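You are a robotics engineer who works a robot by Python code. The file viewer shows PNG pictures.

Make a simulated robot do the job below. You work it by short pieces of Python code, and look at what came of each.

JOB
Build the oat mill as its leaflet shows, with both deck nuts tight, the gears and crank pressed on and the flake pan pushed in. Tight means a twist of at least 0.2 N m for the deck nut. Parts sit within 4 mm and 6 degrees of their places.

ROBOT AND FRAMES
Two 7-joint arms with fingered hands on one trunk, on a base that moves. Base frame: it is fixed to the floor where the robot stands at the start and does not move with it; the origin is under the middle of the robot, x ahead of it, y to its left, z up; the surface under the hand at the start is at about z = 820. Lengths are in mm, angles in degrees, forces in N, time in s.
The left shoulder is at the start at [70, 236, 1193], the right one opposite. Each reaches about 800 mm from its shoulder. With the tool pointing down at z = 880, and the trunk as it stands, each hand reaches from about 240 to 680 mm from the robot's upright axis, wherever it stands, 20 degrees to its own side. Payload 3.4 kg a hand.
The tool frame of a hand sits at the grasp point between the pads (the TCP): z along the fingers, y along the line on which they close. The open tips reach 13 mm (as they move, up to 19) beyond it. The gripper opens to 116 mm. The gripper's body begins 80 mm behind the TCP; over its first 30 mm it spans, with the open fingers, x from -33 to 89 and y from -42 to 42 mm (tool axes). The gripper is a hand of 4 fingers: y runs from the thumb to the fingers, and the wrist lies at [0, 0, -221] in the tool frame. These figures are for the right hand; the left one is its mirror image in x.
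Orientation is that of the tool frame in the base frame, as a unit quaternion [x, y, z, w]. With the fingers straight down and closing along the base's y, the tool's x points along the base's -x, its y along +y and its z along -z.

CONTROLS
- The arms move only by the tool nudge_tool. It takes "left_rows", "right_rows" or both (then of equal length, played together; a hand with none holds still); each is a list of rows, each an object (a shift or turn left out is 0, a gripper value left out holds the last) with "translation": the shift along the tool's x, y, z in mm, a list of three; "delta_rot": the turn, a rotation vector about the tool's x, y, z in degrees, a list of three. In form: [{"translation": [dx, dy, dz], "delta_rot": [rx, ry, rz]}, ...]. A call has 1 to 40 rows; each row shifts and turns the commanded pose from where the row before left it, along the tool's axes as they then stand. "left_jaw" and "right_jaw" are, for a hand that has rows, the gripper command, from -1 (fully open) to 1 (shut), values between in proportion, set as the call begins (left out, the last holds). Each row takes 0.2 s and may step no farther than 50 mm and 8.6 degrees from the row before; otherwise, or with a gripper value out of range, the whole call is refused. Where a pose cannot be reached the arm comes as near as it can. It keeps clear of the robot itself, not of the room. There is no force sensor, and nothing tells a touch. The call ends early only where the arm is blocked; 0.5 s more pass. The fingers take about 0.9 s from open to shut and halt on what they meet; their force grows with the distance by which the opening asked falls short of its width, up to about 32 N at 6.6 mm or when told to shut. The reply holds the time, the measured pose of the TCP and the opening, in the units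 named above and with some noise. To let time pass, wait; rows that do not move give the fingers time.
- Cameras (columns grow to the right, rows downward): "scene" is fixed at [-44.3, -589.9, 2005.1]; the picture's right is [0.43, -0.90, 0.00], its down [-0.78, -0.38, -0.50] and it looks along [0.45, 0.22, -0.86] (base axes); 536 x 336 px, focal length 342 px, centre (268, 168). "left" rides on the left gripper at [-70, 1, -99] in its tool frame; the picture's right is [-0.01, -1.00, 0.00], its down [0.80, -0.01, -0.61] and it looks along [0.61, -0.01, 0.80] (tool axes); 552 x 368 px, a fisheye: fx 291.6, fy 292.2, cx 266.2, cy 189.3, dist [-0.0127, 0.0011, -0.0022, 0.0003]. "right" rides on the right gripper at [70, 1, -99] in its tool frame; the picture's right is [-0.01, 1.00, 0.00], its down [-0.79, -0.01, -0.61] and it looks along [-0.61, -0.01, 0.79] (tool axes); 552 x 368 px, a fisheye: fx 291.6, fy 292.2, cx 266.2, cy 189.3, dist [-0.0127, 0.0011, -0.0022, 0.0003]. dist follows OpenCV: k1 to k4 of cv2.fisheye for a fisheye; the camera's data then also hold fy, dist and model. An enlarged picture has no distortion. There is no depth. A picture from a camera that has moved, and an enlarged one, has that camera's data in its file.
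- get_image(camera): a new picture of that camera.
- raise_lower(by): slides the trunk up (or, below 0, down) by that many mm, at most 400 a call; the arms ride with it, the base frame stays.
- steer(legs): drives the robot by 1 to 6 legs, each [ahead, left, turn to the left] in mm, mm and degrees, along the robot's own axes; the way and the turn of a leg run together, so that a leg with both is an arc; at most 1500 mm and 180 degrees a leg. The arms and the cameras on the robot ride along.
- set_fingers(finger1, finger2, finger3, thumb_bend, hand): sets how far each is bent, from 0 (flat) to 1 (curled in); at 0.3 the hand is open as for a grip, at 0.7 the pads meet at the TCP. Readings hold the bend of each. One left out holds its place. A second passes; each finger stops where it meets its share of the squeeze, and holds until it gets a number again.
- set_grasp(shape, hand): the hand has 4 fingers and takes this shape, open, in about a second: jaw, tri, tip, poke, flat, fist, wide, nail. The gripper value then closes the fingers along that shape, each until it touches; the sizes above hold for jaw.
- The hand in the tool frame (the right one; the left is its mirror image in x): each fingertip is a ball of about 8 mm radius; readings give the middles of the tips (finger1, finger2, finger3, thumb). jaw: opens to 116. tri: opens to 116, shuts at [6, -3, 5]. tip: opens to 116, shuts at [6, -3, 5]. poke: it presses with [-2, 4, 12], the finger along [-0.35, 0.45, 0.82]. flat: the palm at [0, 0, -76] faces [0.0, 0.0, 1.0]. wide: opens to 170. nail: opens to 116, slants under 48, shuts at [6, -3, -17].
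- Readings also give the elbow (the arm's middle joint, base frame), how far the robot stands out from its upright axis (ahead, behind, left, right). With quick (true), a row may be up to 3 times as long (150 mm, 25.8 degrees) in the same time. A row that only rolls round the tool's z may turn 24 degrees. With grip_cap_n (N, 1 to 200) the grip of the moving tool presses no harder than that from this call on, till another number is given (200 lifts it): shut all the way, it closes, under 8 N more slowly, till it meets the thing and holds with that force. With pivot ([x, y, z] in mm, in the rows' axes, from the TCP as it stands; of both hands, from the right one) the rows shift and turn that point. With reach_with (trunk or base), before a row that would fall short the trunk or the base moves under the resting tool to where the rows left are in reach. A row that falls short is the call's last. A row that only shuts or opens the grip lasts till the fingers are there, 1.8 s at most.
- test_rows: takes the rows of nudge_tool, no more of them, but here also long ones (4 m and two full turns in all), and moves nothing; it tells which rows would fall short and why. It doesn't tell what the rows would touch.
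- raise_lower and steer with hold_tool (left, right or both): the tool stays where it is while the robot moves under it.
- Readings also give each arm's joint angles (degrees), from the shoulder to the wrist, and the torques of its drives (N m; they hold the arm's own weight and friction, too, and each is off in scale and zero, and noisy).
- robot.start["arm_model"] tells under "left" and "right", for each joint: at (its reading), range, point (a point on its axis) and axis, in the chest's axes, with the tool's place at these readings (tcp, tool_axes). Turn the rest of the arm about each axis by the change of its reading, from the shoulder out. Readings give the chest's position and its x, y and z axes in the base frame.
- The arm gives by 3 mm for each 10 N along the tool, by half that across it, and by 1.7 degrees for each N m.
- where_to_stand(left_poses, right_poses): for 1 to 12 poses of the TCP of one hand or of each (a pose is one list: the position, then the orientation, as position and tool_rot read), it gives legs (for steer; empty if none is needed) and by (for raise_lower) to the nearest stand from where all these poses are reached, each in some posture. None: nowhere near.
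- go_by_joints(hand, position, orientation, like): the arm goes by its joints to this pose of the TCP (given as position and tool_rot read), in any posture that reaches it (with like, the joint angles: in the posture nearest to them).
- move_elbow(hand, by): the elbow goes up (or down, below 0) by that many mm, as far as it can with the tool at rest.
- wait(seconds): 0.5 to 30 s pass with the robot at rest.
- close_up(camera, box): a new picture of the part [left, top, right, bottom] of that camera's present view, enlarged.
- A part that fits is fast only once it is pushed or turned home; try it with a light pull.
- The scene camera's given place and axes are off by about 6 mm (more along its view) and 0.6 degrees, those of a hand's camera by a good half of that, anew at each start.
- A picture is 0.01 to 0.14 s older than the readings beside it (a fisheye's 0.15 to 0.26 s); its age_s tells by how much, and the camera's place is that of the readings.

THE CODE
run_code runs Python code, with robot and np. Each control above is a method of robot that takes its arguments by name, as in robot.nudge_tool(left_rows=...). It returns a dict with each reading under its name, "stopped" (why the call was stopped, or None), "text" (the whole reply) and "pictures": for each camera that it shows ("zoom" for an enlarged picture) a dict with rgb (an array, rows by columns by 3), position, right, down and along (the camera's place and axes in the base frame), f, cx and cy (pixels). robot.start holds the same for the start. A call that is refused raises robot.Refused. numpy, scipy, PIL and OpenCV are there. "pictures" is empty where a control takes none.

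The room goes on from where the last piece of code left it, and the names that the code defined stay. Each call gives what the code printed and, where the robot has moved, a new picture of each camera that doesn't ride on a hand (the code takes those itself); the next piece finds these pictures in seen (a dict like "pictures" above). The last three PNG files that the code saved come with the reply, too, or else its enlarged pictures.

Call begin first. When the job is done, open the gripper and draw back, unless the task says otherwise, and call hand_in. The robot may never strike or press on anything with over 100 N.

Request:
begin()

```text
The code runs in /workdir/runs/start0.
clock: 0.0
left_position: [341.8, -67.4, 1155.5]
left_tool_rot: [0.0, 1.0, 0.0, -0.001]
left_finger_gap: 116.2
left_shape: jaw
left_bend: [0.3, 0.3, 0.3, 0.3]
left_fingertips: [[-18.1, 65.8, 4.9], [18.9, 66.1, 4.7], [19.2, -65.5, 4.7], [-18.9, -66.0, 4.7]]
left_joint angles: [109.7, 3.9, -75.7, 91.4, -69.3, 104.2, 2.7]
left_joint torques: [10.09, 1.34, 6.41, -1.71, -0.12, 0.12, -0.17]
left_elbow: [327.8, 227.8, 1294.4]
right_position: [332.2, -389.5, 1166.7]
right_tool_rot: [0.0, 1.0, 0.001, 0.0]
right_finger_gap: 116.0
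right_shape: jaw
right_bend: [0.3, 0.3, 0.3, 0.3]
right_fingertips: [[19.1, 65.2, 4.8], [-18.6, 65.8, 4.1], [-19.5, -65.4, 5.2], [19.5, -66.3, 5.0]]
right_joint angles: [15.7, 100.5, 16.2, 115.0, 114.5, -113.6, -59.8]
right_joint torques: [3.38, 6.61, 4.39, -2.9, 0.01, -0.01, 0.13]
right_elbow: [79.6, -503.5, 1256.8]
trunk travel left (down, up): [-700.0, 240.0]
robot x, y, heading: [-0.3, -0.7, 0.1]
stands out: [438.0, 263.0, 295.0, 574.0]
chest position: [1.7, -2.2, 1193.1]
chest axes: [[1.0, 0.0, -0.002], [0.0, 1.0, 0.0017], [0.002, -0.0017, 1.0]]
at 0 s; pictures: scene
```

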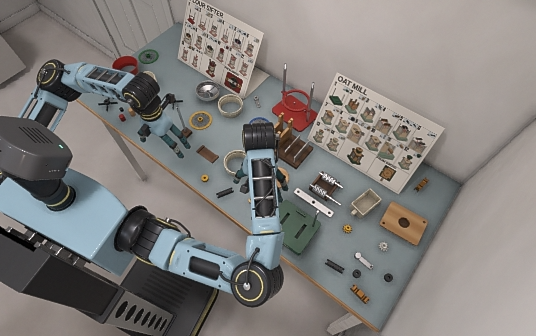

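```python
from PIL import Image
import cv2, json
print(robot.start.keys())
print(robot.start['arm_model'])
def save(p,name,scale=1):
    im=Image.fromarray(p['rgb'])
    if scale!=1: im=im.resize((int(im.width*scale),int(im.height*scale)),Image.LANCZOS)
    im.save(name)
r=robot.close_up(camera='scene',box=[300,65,450,200])
print(r['text']); print({k:(v if k!='rgb' else v.shape) for k,v in r['pictures']['zoom'].items()})
save(r['pictures']['zoom'],'a.png')
r=robot.close_up(camera='scene',box=[270,160,450,320])
save(r['pictures']['zoom'],'b.png')
r=robot.get_image(camera='right')
save(r['pictures']['right'],'c.png',2)
```

```text
dict_keys(['stopped', 'text', 'clock', 'left_position', 'left_tool_rot', 'left_finger_gap', 'left_shape', 'left_bend', 'left_fingertips', 'left_joint angles', 'left_joint torques', 'left_elbow', 'right_position', 'right_tool_rot', 'right_finger_gap', 'right_shape', 'right_bend', 'right_fingertips', 'right_joint angles', 'right_joint torques', 'right_elbow', 'trunk travel left (down, up)', 'robot x, y, heading', 'stands out', 'chest position', 'chest axes', 'pictures', 'arm_model'])
{'left': {'at': [109.74, 3.89, -75.67, 91.44, -69.31, 104.24, 2.66], 'range': [[-66.0, 170.0], [-23.0, 147.0], [-147.0, 147.0], [2.0, 144.0], [-164.0, 164.0], [-115.0, 115.0], [-172.0, 172.0]], 'point': [[67.6, 171.2, -0.1], [67.6, 238.1, -0.2], [144.6, 243.7, 27.6], [323.6, 229.1, 99.8], [346.0, 136.4, 133.8], [336.5, -63.3, 185.0], [336.7, -63.4, 130.0]], 'axis': [[0.0, -1.0, 0.0017], [-0.3397, 0.0016, 0.9405], [-0.9384, -0.0684, -0.3388], [0.3449, -0.2485, -0.9052], [0.0458, 0.9676, -0.2482], [0.9989, -0.0465, 0.0031], [-0.003, 0.0025, 1.0]], 'slides': [False, False, False, False, False, False, False], 'tcp': [337.2, -63.8, -36.4], 'tool_axes': [[-1.0, 0.0, -0.003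], [0.0, 1.0, -0.0025], [0.003, -0.0025, -1.0]]}, 'right': {'at': [15.75, 100.47, 16.17, 115.04, 114.48, -113.59, -59.75], 'range': [[-66.0, 170.0], [-23.0, 147.0], [-147.0, 147.0], [2.0, 144.0], [-164.0, 164.0], [-115.0, 115.0], [-172.0, 172.0]], 'point': [[67.6, -167.2, 0.5], [67.6, -234.1, 0.6], [63.5, -314.7, 15.1], [78.3, -501.4, 64.0], [164.1, -481.4, 114.0], [327.2, -385.9, 196.9], [327.3, -386.0, 141.9]], 'axis': [[0.0, -1.0, 0.0017], [-0.9619, -0.0005, -0.2734], [-0.0497, -0.983, 0.1765], [-0.526, 0.176, 0.8321], [0.7902, 0.4628, 0.4017], [0.5041, -0.8636, 0.0034], [0.0031, -0.0021, -1.0]], 'slides': [False, False, False, False, False, False, False], 'tcp': [327.8, -386.3, -24.6], 'tool_axes': [[-1.0, -0.0004, -0.0031], [-0.0004, 1.0, -0.0021], [0.0031, -0.0021, -1.0]]}}
2.49 times; it has an f, cx and cy of its own
{'position': array([ -44.3, -589.9, 2005.1]), 'right': array([ 0.4338, -0.901 ,  0.    ]), 'down': array([-0.7794, -0.3752, -0.5017]), 'along': array([ 0.4521,  0.2176, -0.865 ]), 'f': 850.1, 'cx': 1.7, 'cy': 256.4, 'age_s': 0.11, 'rgb': (336, 536, 3)}
at 0 s; pictures: a.png, b.png, c.png
```

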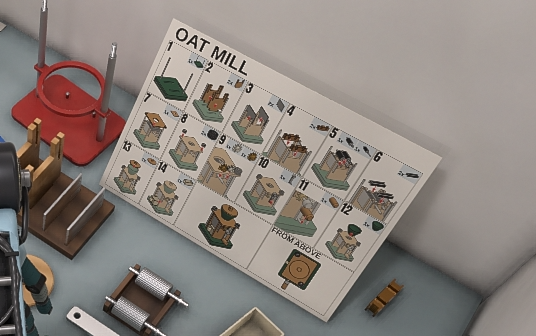

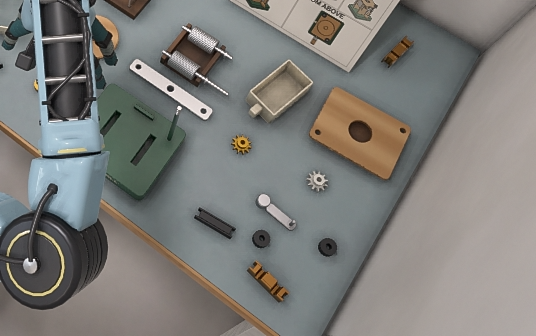

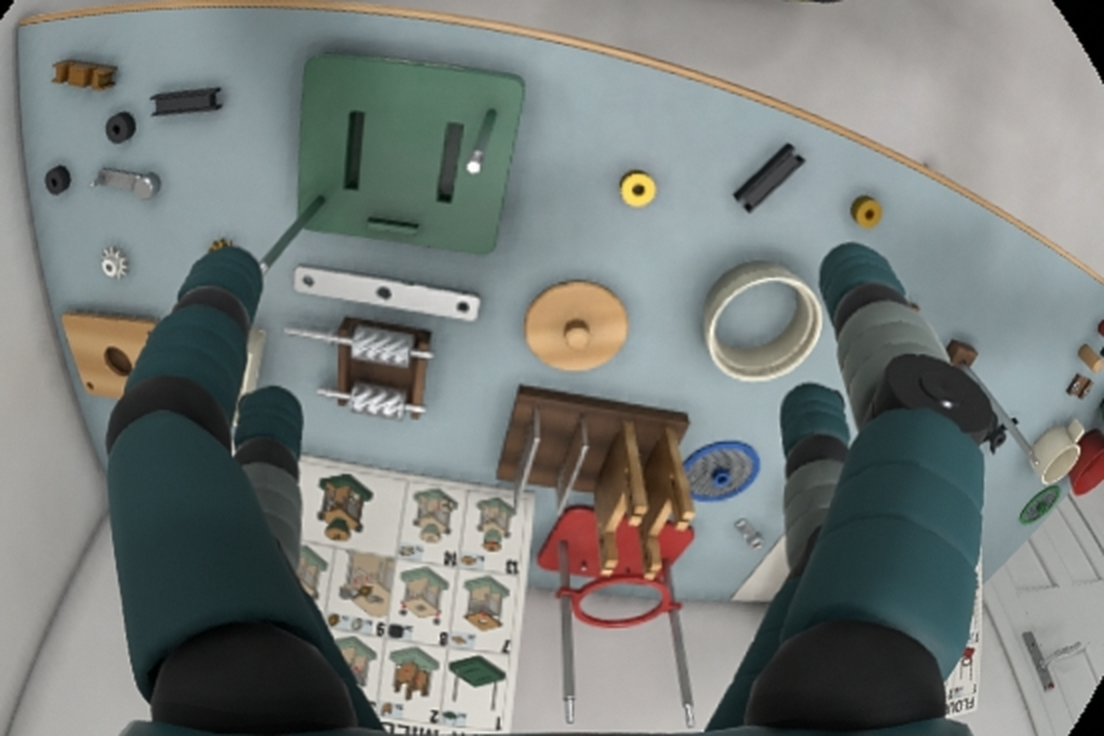

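```python
def zoom(cam,box,name,scale=2):
    r=robot.close_up(camera=cam,box=list(map(int,box)))
    p=r['pictures']['zoom']; save(p,name,scale); return p
zoom('scene',[305,75,395,131],'a.png')
zoom('scene',[355,100,445,156],'b.png')
zoom('scene',[305,110,395,166],'c.png')
```

```text
at 0 s; pictures: a.png, b.png, c.png
```

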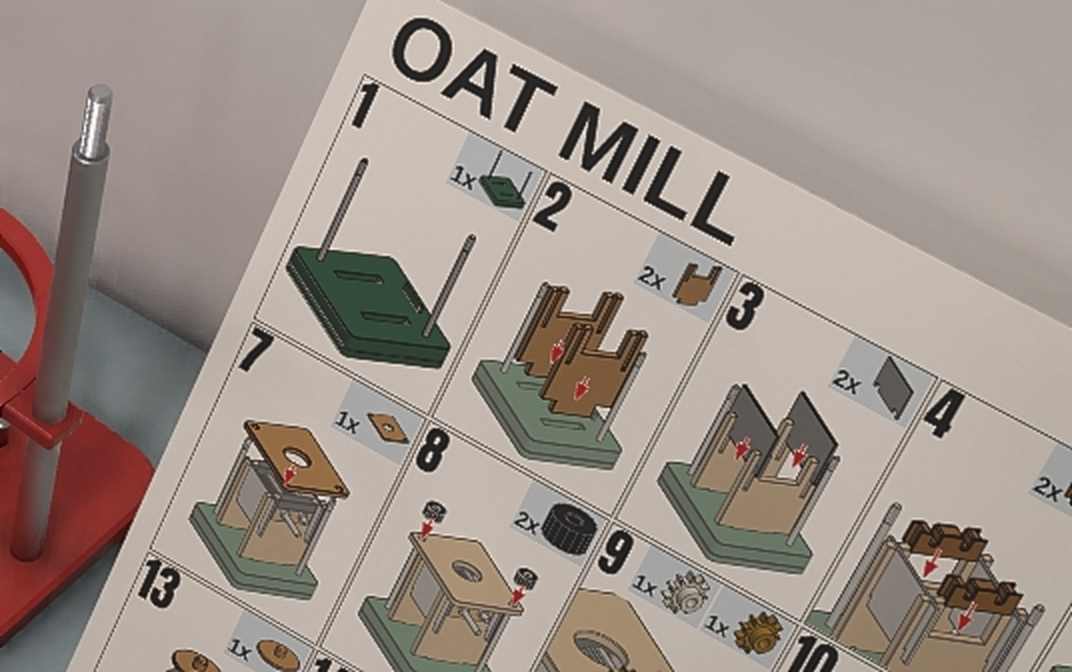

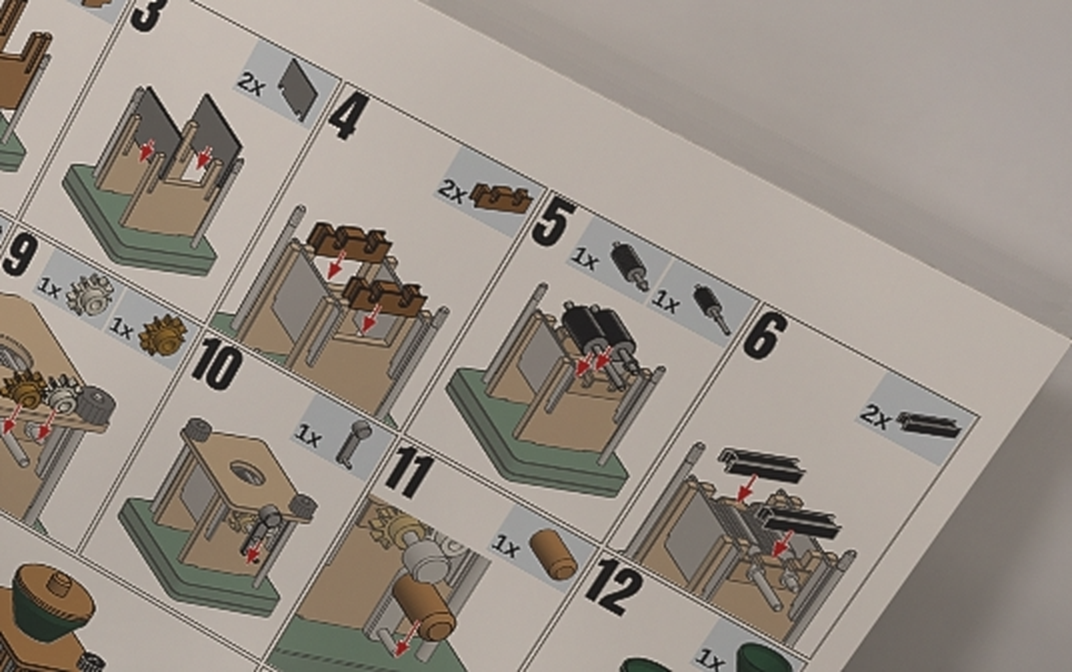

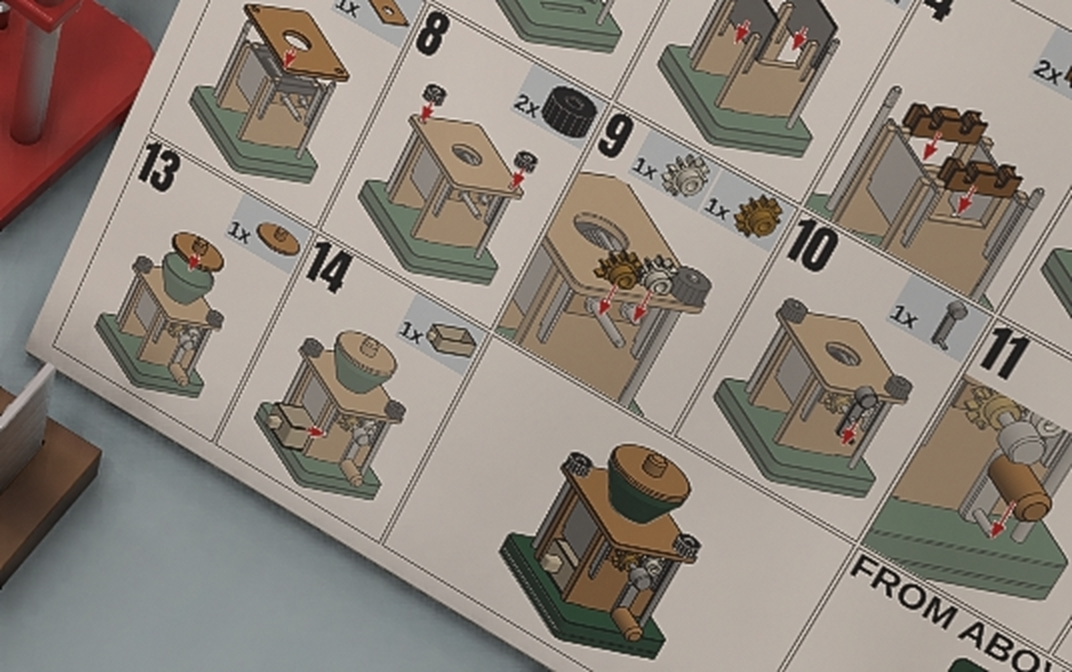

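```python
zoom('scene',[345,135,435,195],'a.png')
zoom('scene',[75,0,275,125],'b.png')
zoom('scene',[150,80,330,210],'c.png')
```

```text
at 0 s; pictures: a.png, b.png, c.png
```

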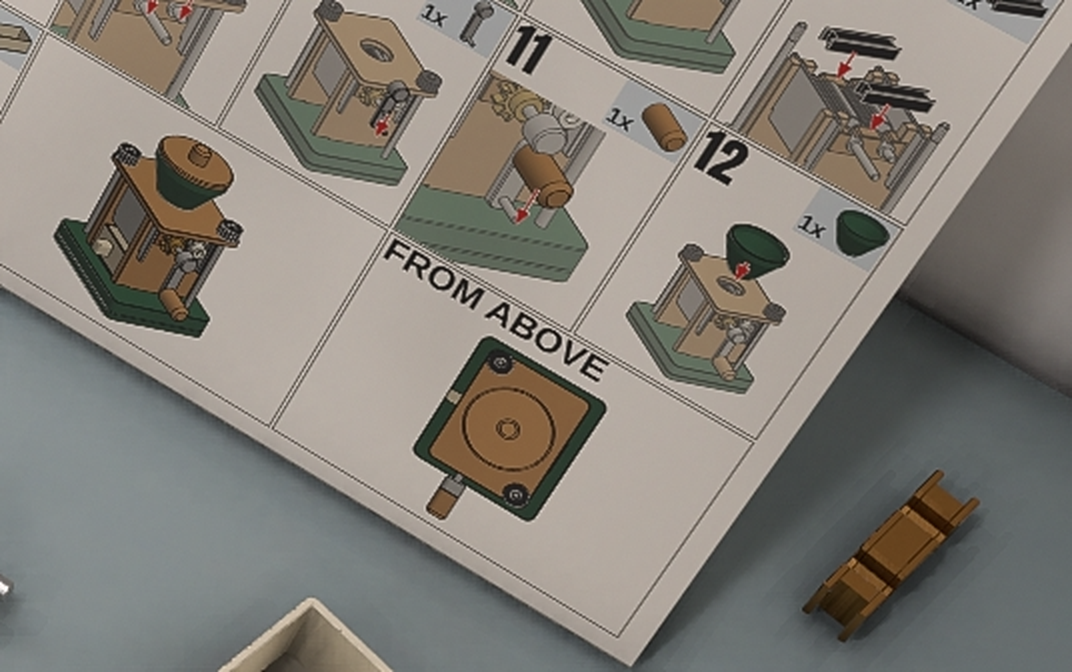

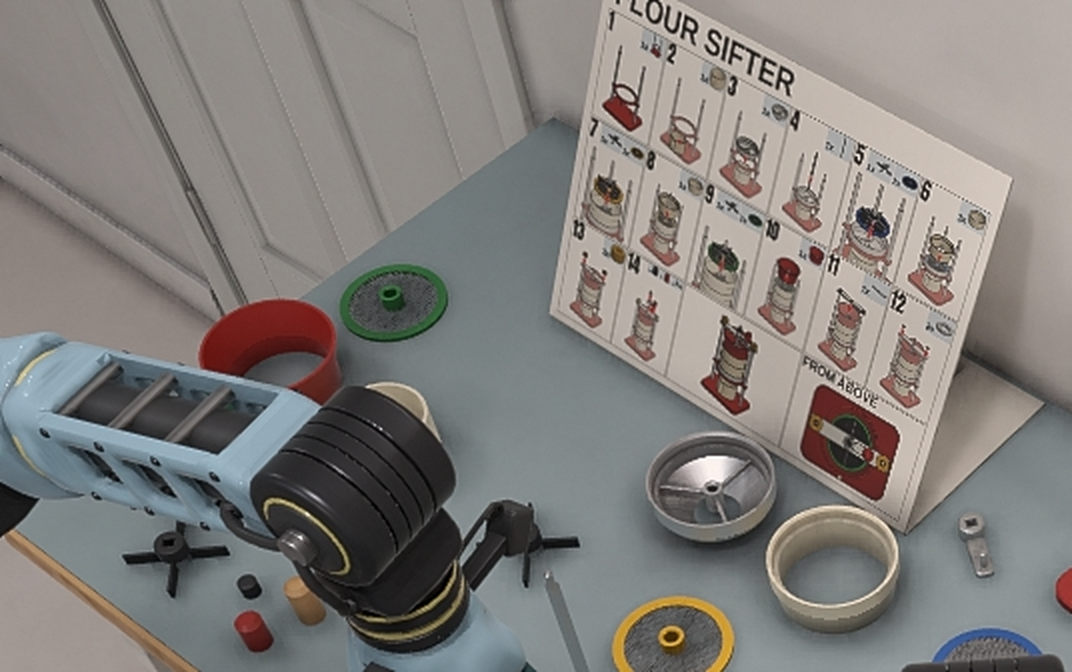

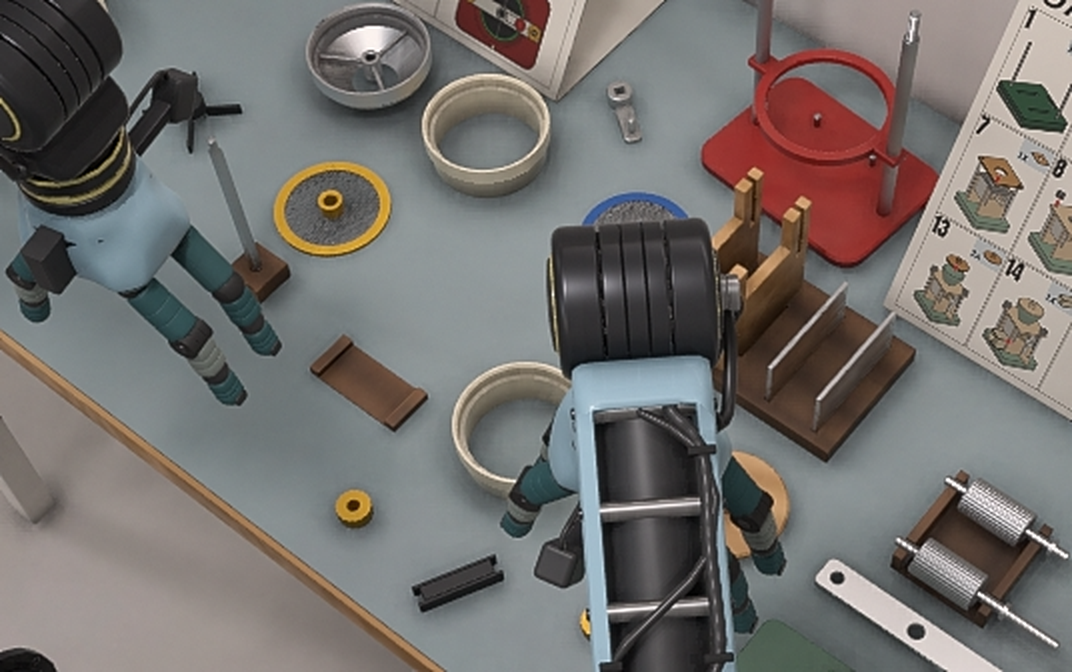

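```python
from scipy.spatial.transform import Rotation as Rot
np.set_printoptions(precision=2,suppress=True,linewidth=160)
r=robot.get_image(camera='left')
print(r.keys())
p=r['pictures']['left']
print({k:(v if k!='rgb' else v.shape) for k,v in p.items()})
save(p,'a.png',2)
save(robot.get_image(camera='scene')['pictures']['scene'],'b.png',2)
print(r['text'])
```

```text
dict_keys(['stopped', 'text', 'taken', 'pictures'])
{'position': array([ 413. ,  -66.4, 1256.6]), 'right': array([ 0.01, -1.  , -0.  ]), 'down': array([-0.8 , -0.01,  0.61]), 'along': array([-0.61, -0.01, -0.8 ]), 'f': 291.6, 'cx': 266.2, 'cy': 189.3, 'fy': 292.2, 'dist': array([-0.01,  0.  , -0.  ,  0.  ]), 'model': 'fisheye', 'age_s': 0.206, 'rgb': (368, 552, 3)}
taken
at 0 s; pictures: a.png, b.png
```

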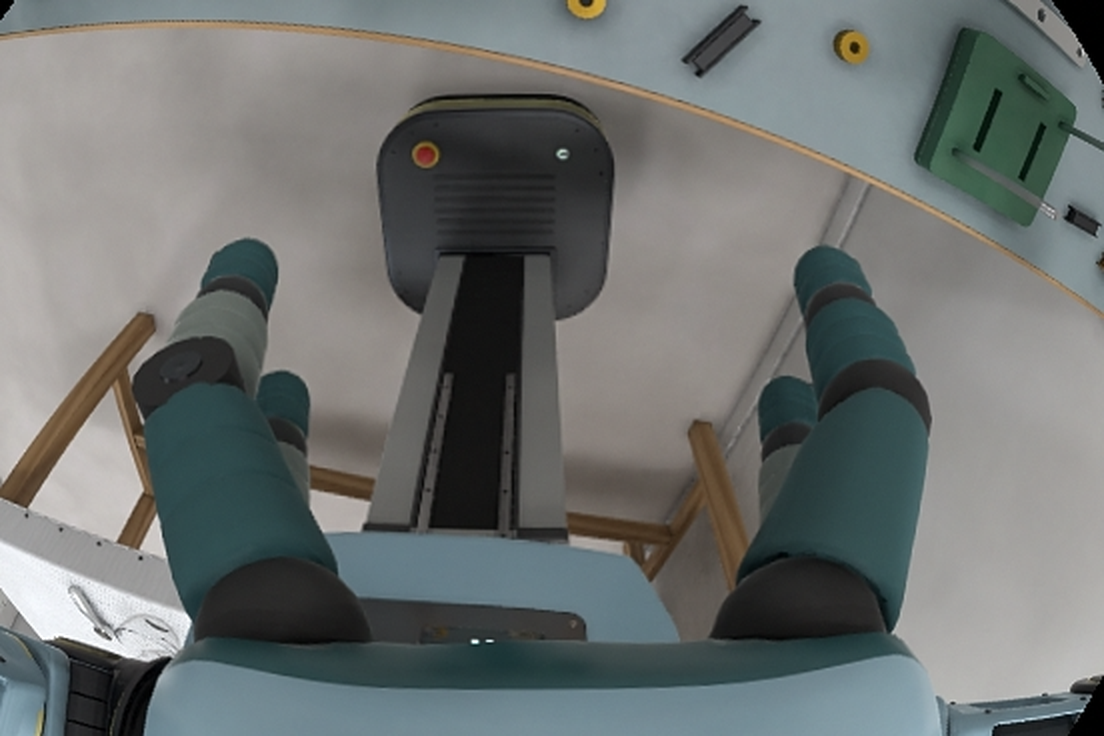

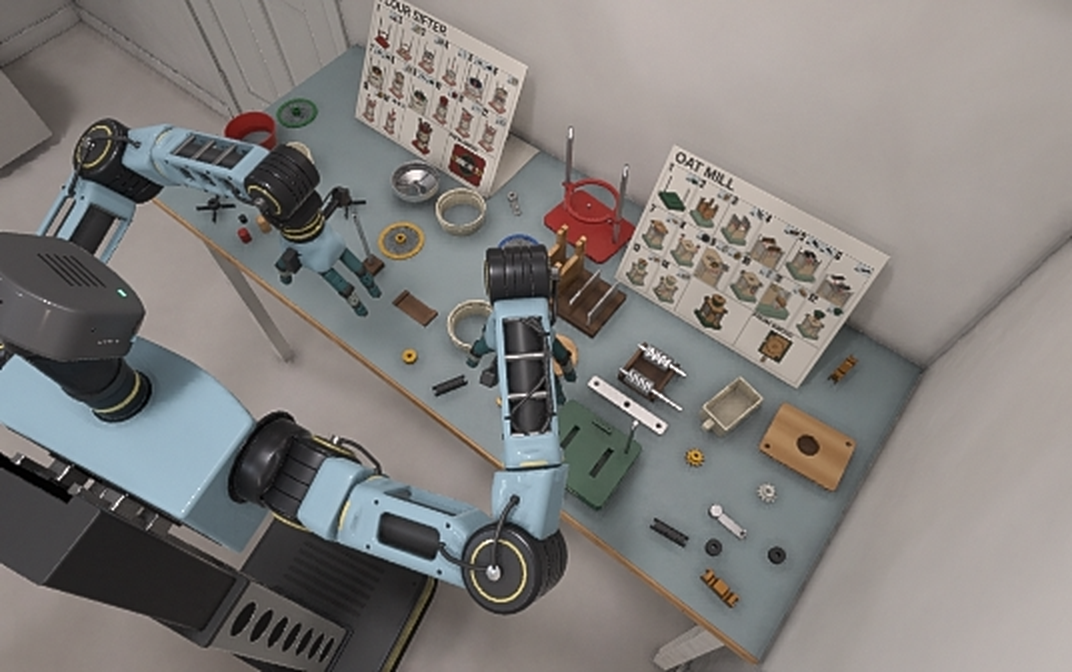

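```python
lib = r'''
import numpy as np, cv2, json, pickle, os
from PIL import Image, ImageDraw
from scipy.spatial.transform import Rotation as Rot
from scipy.optimize import least_squares
np.set_printoptions(precision=2,suppress=True,linewidth=170)
A=lambda *a: np.array(a,float)
def unit(v): v=np.array(v,float); return v/np.linalg.norm(v)
def Rz(a): return Rot.from_euler('z',a,degrees=True).as_matrix()
def Ry(a): return Rot.from_euler('y',a,degrees=True).as_matrix()
def Rx(a): return Rot.from_euler('x',a,degrees=True).as_matrix()
def Rv(v): return Rot.from_rotvec(np.array(v,float),degrees=True).as_matrix()
def rv(M): return Rot.from_matrix(M).as_rotvec(degrees=True)
def quat(M): return [float(x) for x in Rot.from_matrix(M).as_quat()]
DOWN=np.diag([-1.,1,-1])
def camR(p):
    M=np.array([p['right'],p['down'],p['along']],float).T
    u,s,vt=np.linalg.svd(M); return u@vt
def ray(p,u,v):
    x=(u-p['cx'])/p['f']; y=(v-p['cy'])/p.get('fy',p['f'])
    if p.get('model')=='fisheye':
        k=p['dist']; td=np.hypot(x,y); t=td
        for _ in range(10): t=td/(1+k[0]*t**2+k[1]*t**4+k[2]*t**6+k[3]*t**8)
        d=A(np.sin(t)*x/max(td,1e-9),np.sin(t)*y/max(td,1e-9),np.cos(t))
    else: d=unit([x,y,1])
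    return np.array(p['position'],float),camR(p)@d
def proj(p,P):
    P=np.array(P,float); one=P.ndim==1; P=np.atleast_2d(P)
    c=(P-p['position'])@camR(p)
    if p.get('model')=='fisheye':
        k=p['dist']; r=np.hypot(c[:,0],c[:,1]); t=np.arctan2(r,c[:,2]); td=t*(1+k[0]*t**2+k[1]*t**4+k[2]*t**6+k[3]*t**8)
        x=td*c[:,0]/np.maximum(r,1e-9); y=td*c[:,1]/np.maximum(r,1e-9)
    else: x=c[:,0]/c[:,2]; y=c[:,1]/c[:,2]
    o=np.stack([p['cx']+p['f']*x,p['cy']+p.get('fy',p['f'])*y],1)
    return o[0] if one else o
def onz(p,u,v,z):
    o,d=ray(p,u,v); return o+d*(z-o[2])/d[2]
def onplane(p,u,v,P0,n):
    o,d=ray(p,u,v); n=np.array(n,float); return o+d*((np.array(P0)-o)@n)/(d@n)
def tri(obs):
    M=np.zeros((3,3)); b=np.zeros(3); rs=[]
    for p,u,v in obs:
        o,d=ray(p,u,v); Q=np.eye(3)-np.outer(d,d); M+=Q; b+=Q@o; rs.append((o,Q))
    X=np.linalg.solve(M,b)
    return X,np.array([np.linalg.norm(Q@(X-o)) for o,Q in rs])
def save(p,name,scale=1):
    im=Image.fromarray(p['rgb'])
    if scale!=1: im=im.resize((int(im.width*scale),int(im.height*scale)),Image.LANCZOS)
    im.save(name)
'''
open('lib1.py','w').write(lib); exec(lib)
sc=robot.get_image(camera='scene')['pictures']['scene']
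for n,(u,v) in dict(corner_fr=(760,662),corner_br=(922,366),corner_bl=(358,45),edge=(152,200),edge2=(500,468),base=(595,450),nut1=(713,547),nut2=(777,555),deck=(807,446),block1=(720,587),block2=(843,369),pan=(731,405),rollers=(652,370),rack=(590,300),cap2=(450,385),knob=(265,222),leafl=(612,277),leafr=(797,388),crank=(728,520),gw=(766,492),gy=(695,457)).items():
    print(n,onz(sc,u/2,v/2,820))
```

```text
corner_fr [ 194.34 -865.5   820.  ]
corner_br [  841.38 -1001.28   820.  ]
corner_bl [1176.68  524.02  820.  ]
edge [518.58 647.23 820.  ]
edge2 [ 298.97 -352.62  820.  ]
base [ 404.74 -493.46  820.  ]
nut1 [ 331.86 -742.91  820.  ]
nut2 [ 366.1  -844.62  820.  ]
deck [ 580.51 -840.74  820.  ]
block1 [ 274.81 -773.87  820.  ]
block2 [ 767.77 -863.61  820.  ]
pan [ 599.14 -690.13  820.  ]
rollers [ 604.1  -528.69  820.  ]
rack [ 701.08 -355.05  820.  ]
cap2 [ 404.98 -189.87  820.  ]
knob [577.7  377.28 820.  ]
leafl [ 774.39 -373.85  820.  ]
leafr [ 688.47 -793.47  820.  ]
crank [ 387.1  -751.82  820.  ]
gw [ 463.99 -797.24  820.  ]
gy [ 471.28 -662.61  820.  ]
at 0 s; pictures: none, as the robot has not moved
```

```python
lib2 = r'''
S={}; CMD={}; LOG=[]
def upd(r):
    for k,v in r.items():
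        if k not in ('pictures',): S[k]=v
    if r.get('stopped'): print('STOPPED:',r['stopped'])
    return r
def pose(h): return np.array(S[h+'_position'],float),Rot.from_quat(S[h+'_tool_rot']).as_matrix()
def sync(h=None):
    for k in ([h] if h else ['left','right']): CMD[k]=pose(k)
def mkrows(p0,R0,way,step=40,rstep=8,minrows=1):
    rows=[]
    for p1,R1 in way:
        p1=np.array(p1,float); w=rv(R0.T@R1)
        n=max(minrows,int(np.ceil(max(np.linalg.norm(p1-p0)/step,np.linalg.norm(w)/rstep)-1e-9)))
        pa,Ra=p0,R0
        for i in range(1,n+1):
            pb=p0+(p1-p0)*i/n; Rb=R0@Rv(w*i/n)
            rows.append(dict(translation=[float(x) for x in Ra.T@(pb-pa)],delta_rot=[float(x) for x in rv(Ra.T@Rb)]))
            pa,Ra=pb,Rb
        p0,R0=p1,R1
    return rows
def err(h):
    p,R=pose(h); pc,Rc=CMD[h]; return p-pc,rv(R@Rc.T)
def path(h,way,step=40,rstep=8,jaw=None,quiet=False,**kw):
    p0,R0=CMD[h]; way2=[]; Rl=R0; pl=p0
    for p,R in way:
        Rl=Rl if R is None else R; pl=pl if p is None else np.array(p,float); way2.append((pl,Rl))
    rows=mkrows(p0,R0,way2,step,rstep)
    for i in range(0,len(rows),40):
        a={h+'_rows':rows[i:i+40]}
        if jaw is not None: a[h+'_jaw']=float(jaw)
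        r=upd(robot.nudge_tool(**a,**kw))
        if r.get('stopped'):
            print(r['text'][:400]); sync(h); return False
    CMD[h]=way2[-1]
    e,w=err(h)
    if not quiet: print(h,'at',pose(h)[0],'err',e,'rot',w,'gap',S[h+'_finger_gap'])
    return True
def move(h,p=None,R=None,**kw): return path(h,[(p,R)],**kw)
def rel(h,d,**kw): return move(h,CMD[h][0]+np.array(d,float),**kw)
def test(h,way):
    p0,R0=CMD[h]; way2=[]; Rl=R0; pl=p0
    for p,R in way:
        Rl=Rl if R is None else R; pl=pl if p is None else np.array(p,float); way2.append((pl,Rl))
    rows=mkrows(p0,R0,way2,45,8.5)
    if len(rows)>40: rows=mkrows(p0,R0,way2,200,30)
    r=robot.test_rows(**{h+'_rows':rows}); return r['text']
def jaw(h,v,cap=None,n=1):
    kw={} if cap is None else dict(grip_cap_n=cap)
    r=upd(robot.nudge_tool(**{h+'_rows':[dict(translation=[0,0,0],delta_rot=[0,0,0])]*n,h+'_jaw':float(v)},**kw))
    print(h,'gap',S[h+'_finger_gap'],'tips',S[h+'_fingertips'])
def shape(h,s): upd(robot.set_grasp(shape=s,hand=h))
def wait(t=0.5): upd(robot.wait(seconds=t))
def img(cam): return robot.get_image(camera=cam)['pictures'][cam]
def zoom(cam,box,name=None,scale=2):
    p=robot.close_up(camera=cam,box=[int(round(x)) for x in box])['pictures']['zoom']
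    if name: save(p,name,scale)
    return p
'''
open('lib2.py','w').write(lib2); exec(lib2)
upd(robot.start); sync()
rel('right',[0,0,30])
print(S['text'])
print(test('right',[([450,-520,1200],Rz(-12)@Ry(-20)@DOWN)]))
```

```text
right at [ 331.9 -388.5 1197.3] err [-0.3  1.   0.6] rot [0. 0. 0.] gap 116.0
clock: 1.6
left_position: [342.1, -67.5, 1155.4]
left_tool_rot: [0.0, 1.0, 0.0, -0.001]
left_finger_gap: 116.2
left_shape: jaw
left_bend: [0.3, 0.3, 0.3, 0.3]
left_fingertips: [[-18.1, 65.8, 4.9], [18.9, 66.1, 4.7], [19.2, -65.5, 4.7], [-18.9, -66.0, 4.7]]
left_joint angles: [109.7, 3.9, -75.8, 91.4, -69.3, 104.2, 2.6]
left_joint torques: [10.09, 1.69, 6.5, -1.4, -0.1, 0.11, -0.1]
left_elbow: [327.8, 227.8, 1294.4]
right_position: [331.9, -388.5, 1197.3]
right_tool_rot: [0.0, 1.0, 0.001, 0.0]
right_finger_gap: 116.0
right_shape: jaw
right_bend: [0.3, 0.3, 0.3, 0.3]
right_fingertips: [[19.1, 65.2, 4.8], [-18.6, 65.8, 4.1], [-19.5, -65.4, 5.2], [19.5, -66.3, 5.0]]
right_joint angles: [15.8, 110.5, 15.3, 110.9, 121.7, -110.3, -63.4]
right_joint torques: [2.8, 6.65, 4.64, -3.26, 0.09, -0.04, 0.19]
right_elbow: [70.6, -490.0, 1297.9]
right joints allow a turn about the tool's z of: [250.0, -110.0]
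trunk travel left (down, up): [-700.0, 240.0]
robot x, y, heading: [-0.3, -0.7, 0.1]
stands out: [438.0, 263.0, 295.0, 564.0]
chest position: [1.5, -1.4, 1193.0]
chest axes: [[1.0, 0.0, -0.0021], [0.0, 1.0, 0.0018], [0.0021, -0.0018, 1.0]]
every row is in reach
right fingertips at the last pose, as now bent (base frame): [[447.0, -452.0, 1189.0], [482.0, -459.0, 1202.0], [455.0, -588.0, 1202.0], [420.0, -581.0, 1189.0]]
at 2 s; pictures: scene
```

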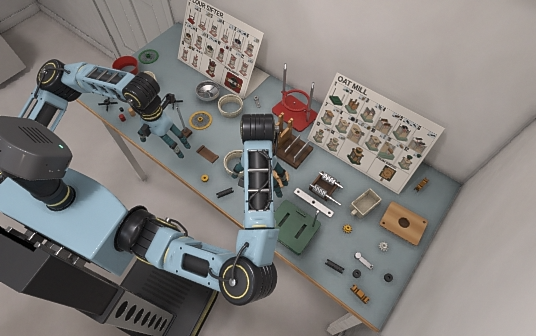

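```python
Rl=Rz(-12)@Ry(-22)@DOWN
print(test('right',[([560,-545,1110],Rl)]))
path('right',[([450,-520,1200],Rl),([560,-545,1110],Rl)])
print(S['right_elbow'],S['right_joint angles'])
p=img('right'); Image.fromarray(p['rgb'][::-1,::-1]).resize((1104,736),Image.LANCZOS).save('a.png')
```

```text
every row is in reach
right fingertips at the last pose, as now bent (base frame): [[557.0, -477.0, 1098.0], [592.0, -484.0, 1113.0], [564.0, -613.0, 1113.0], [530.0, -606.0, 1099.0]]
right at [ 560.8 -544.1 1110.8] err [0.8 0.9 0.8] rot [ 0.2  -0.05  0.11] gap 116.0
[178.2, -459.1, 1311.5] [-33.3, 122.8, 23.9, 66.4, 118.6, -67.0, -85.6]
at 5 s; pictures: scene, a.png
```

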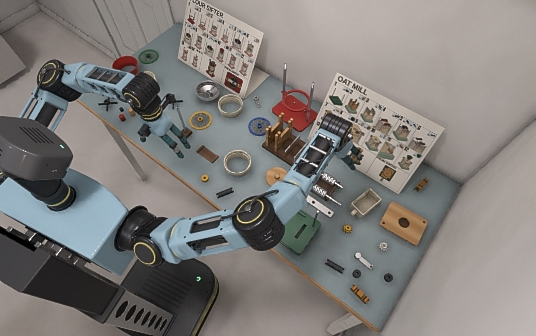

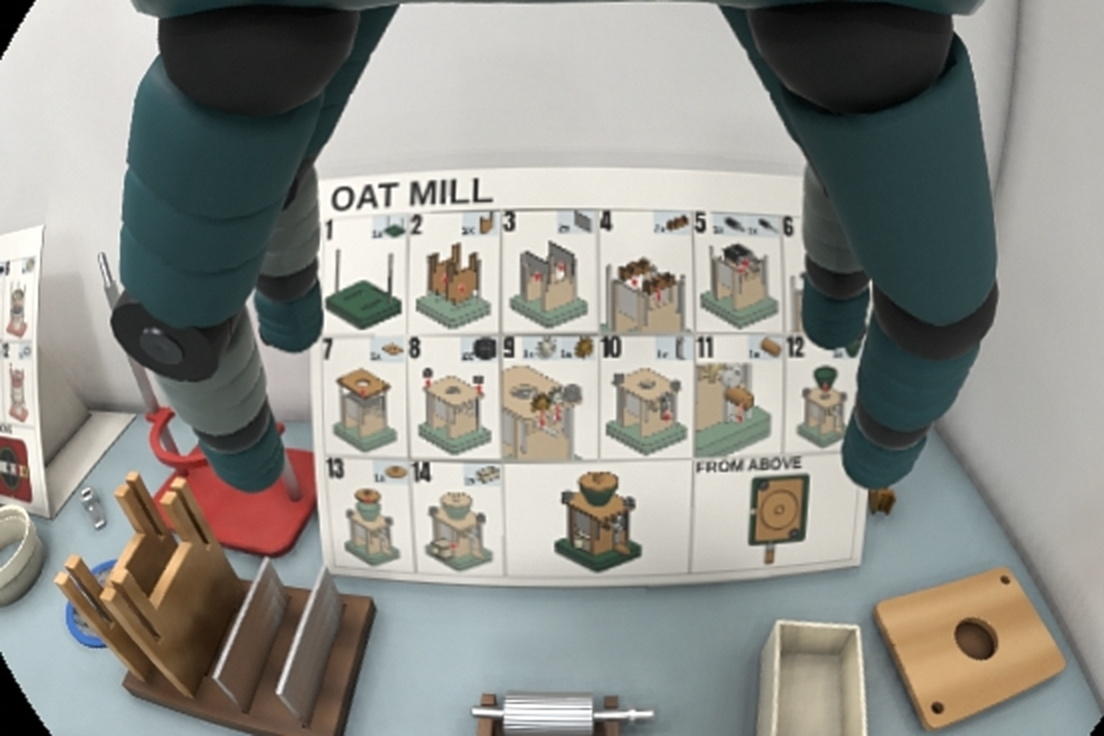

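```python
def zf(cam,box2,name,flip=True,scale=2):
    # box2 in coordinates of the flipped 2x picture
    l,t,r_,b=box2
    box=[552-r_/2,368-b/2,552-l/2,368-t/2] if flip else [l/2,t/2,r_/2,b/2]
    p=zoom(cam,box)
    a=p['rgb'][::-1,::-1] if flip else p['rgb']
    im=Image.fromarray(a); im.resize((im.width*scale,im.height*scale),Image.LANCZOS).save(name); return p
zf('right',[320,208,510,338],'a.png')
zf('right',[500,205,695,338],'b.png')
p=zf('right',[640,205,830,338],'c.png')
print({k:(v if k!='rgb' else v.shape) for k,v in p.items()})
```

```text
{'position': array([ 462.6, -522.8, 1176.5]), 'right': array([0.21, 0.98, 0.01]), 'down': array([ 0.5 , -0.11,  0.86]), 'along': array([ 0.84, -0.18, -0.51]), 'f': 1488.7, 'cx': 727.5, 'cy': 35.3, 'age_s': 0.171, 'rgb': (552, 552, 3)}
at 5 s; pictures: a.png, b.png, c.png
```

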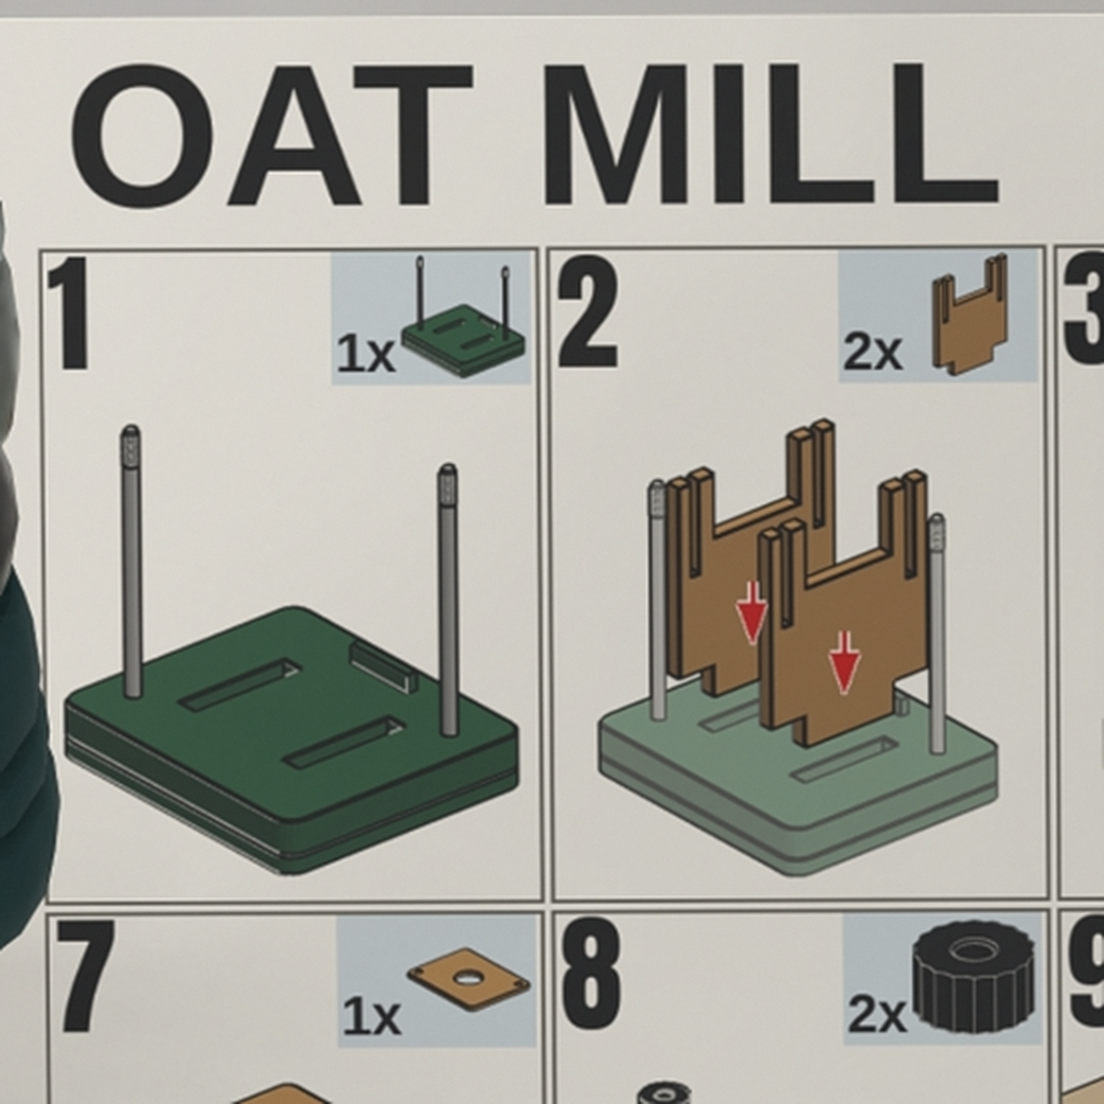

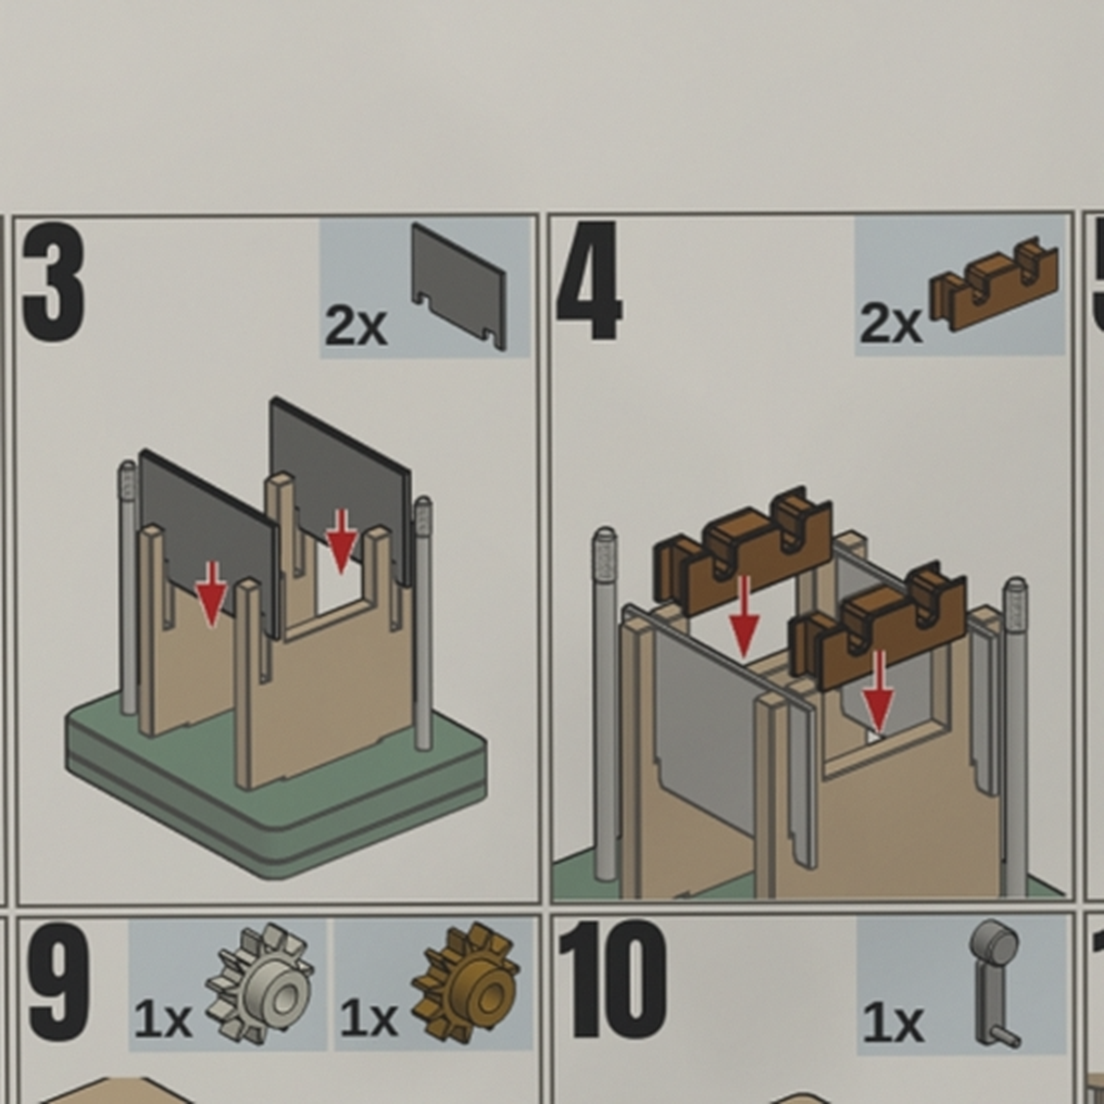

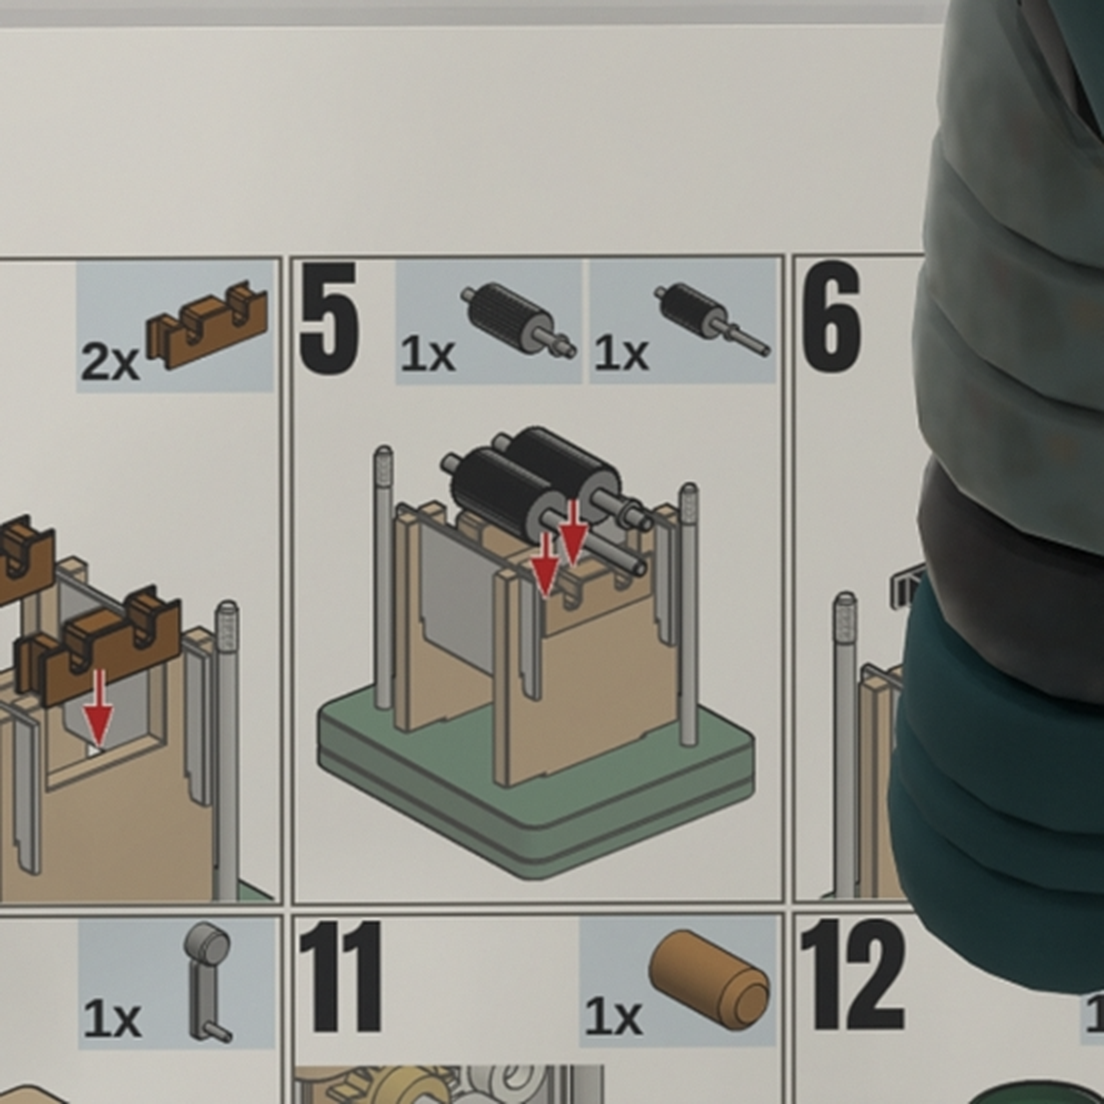

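```python
zf('right',[315,333,505,463],'a.png')
zf('right',[500,333,695,463],'b.png')
p=zf('right',[680,333,870,463],'c.png')
```

```text
at 5 s; pictures: a.png, b.png, c.png
```

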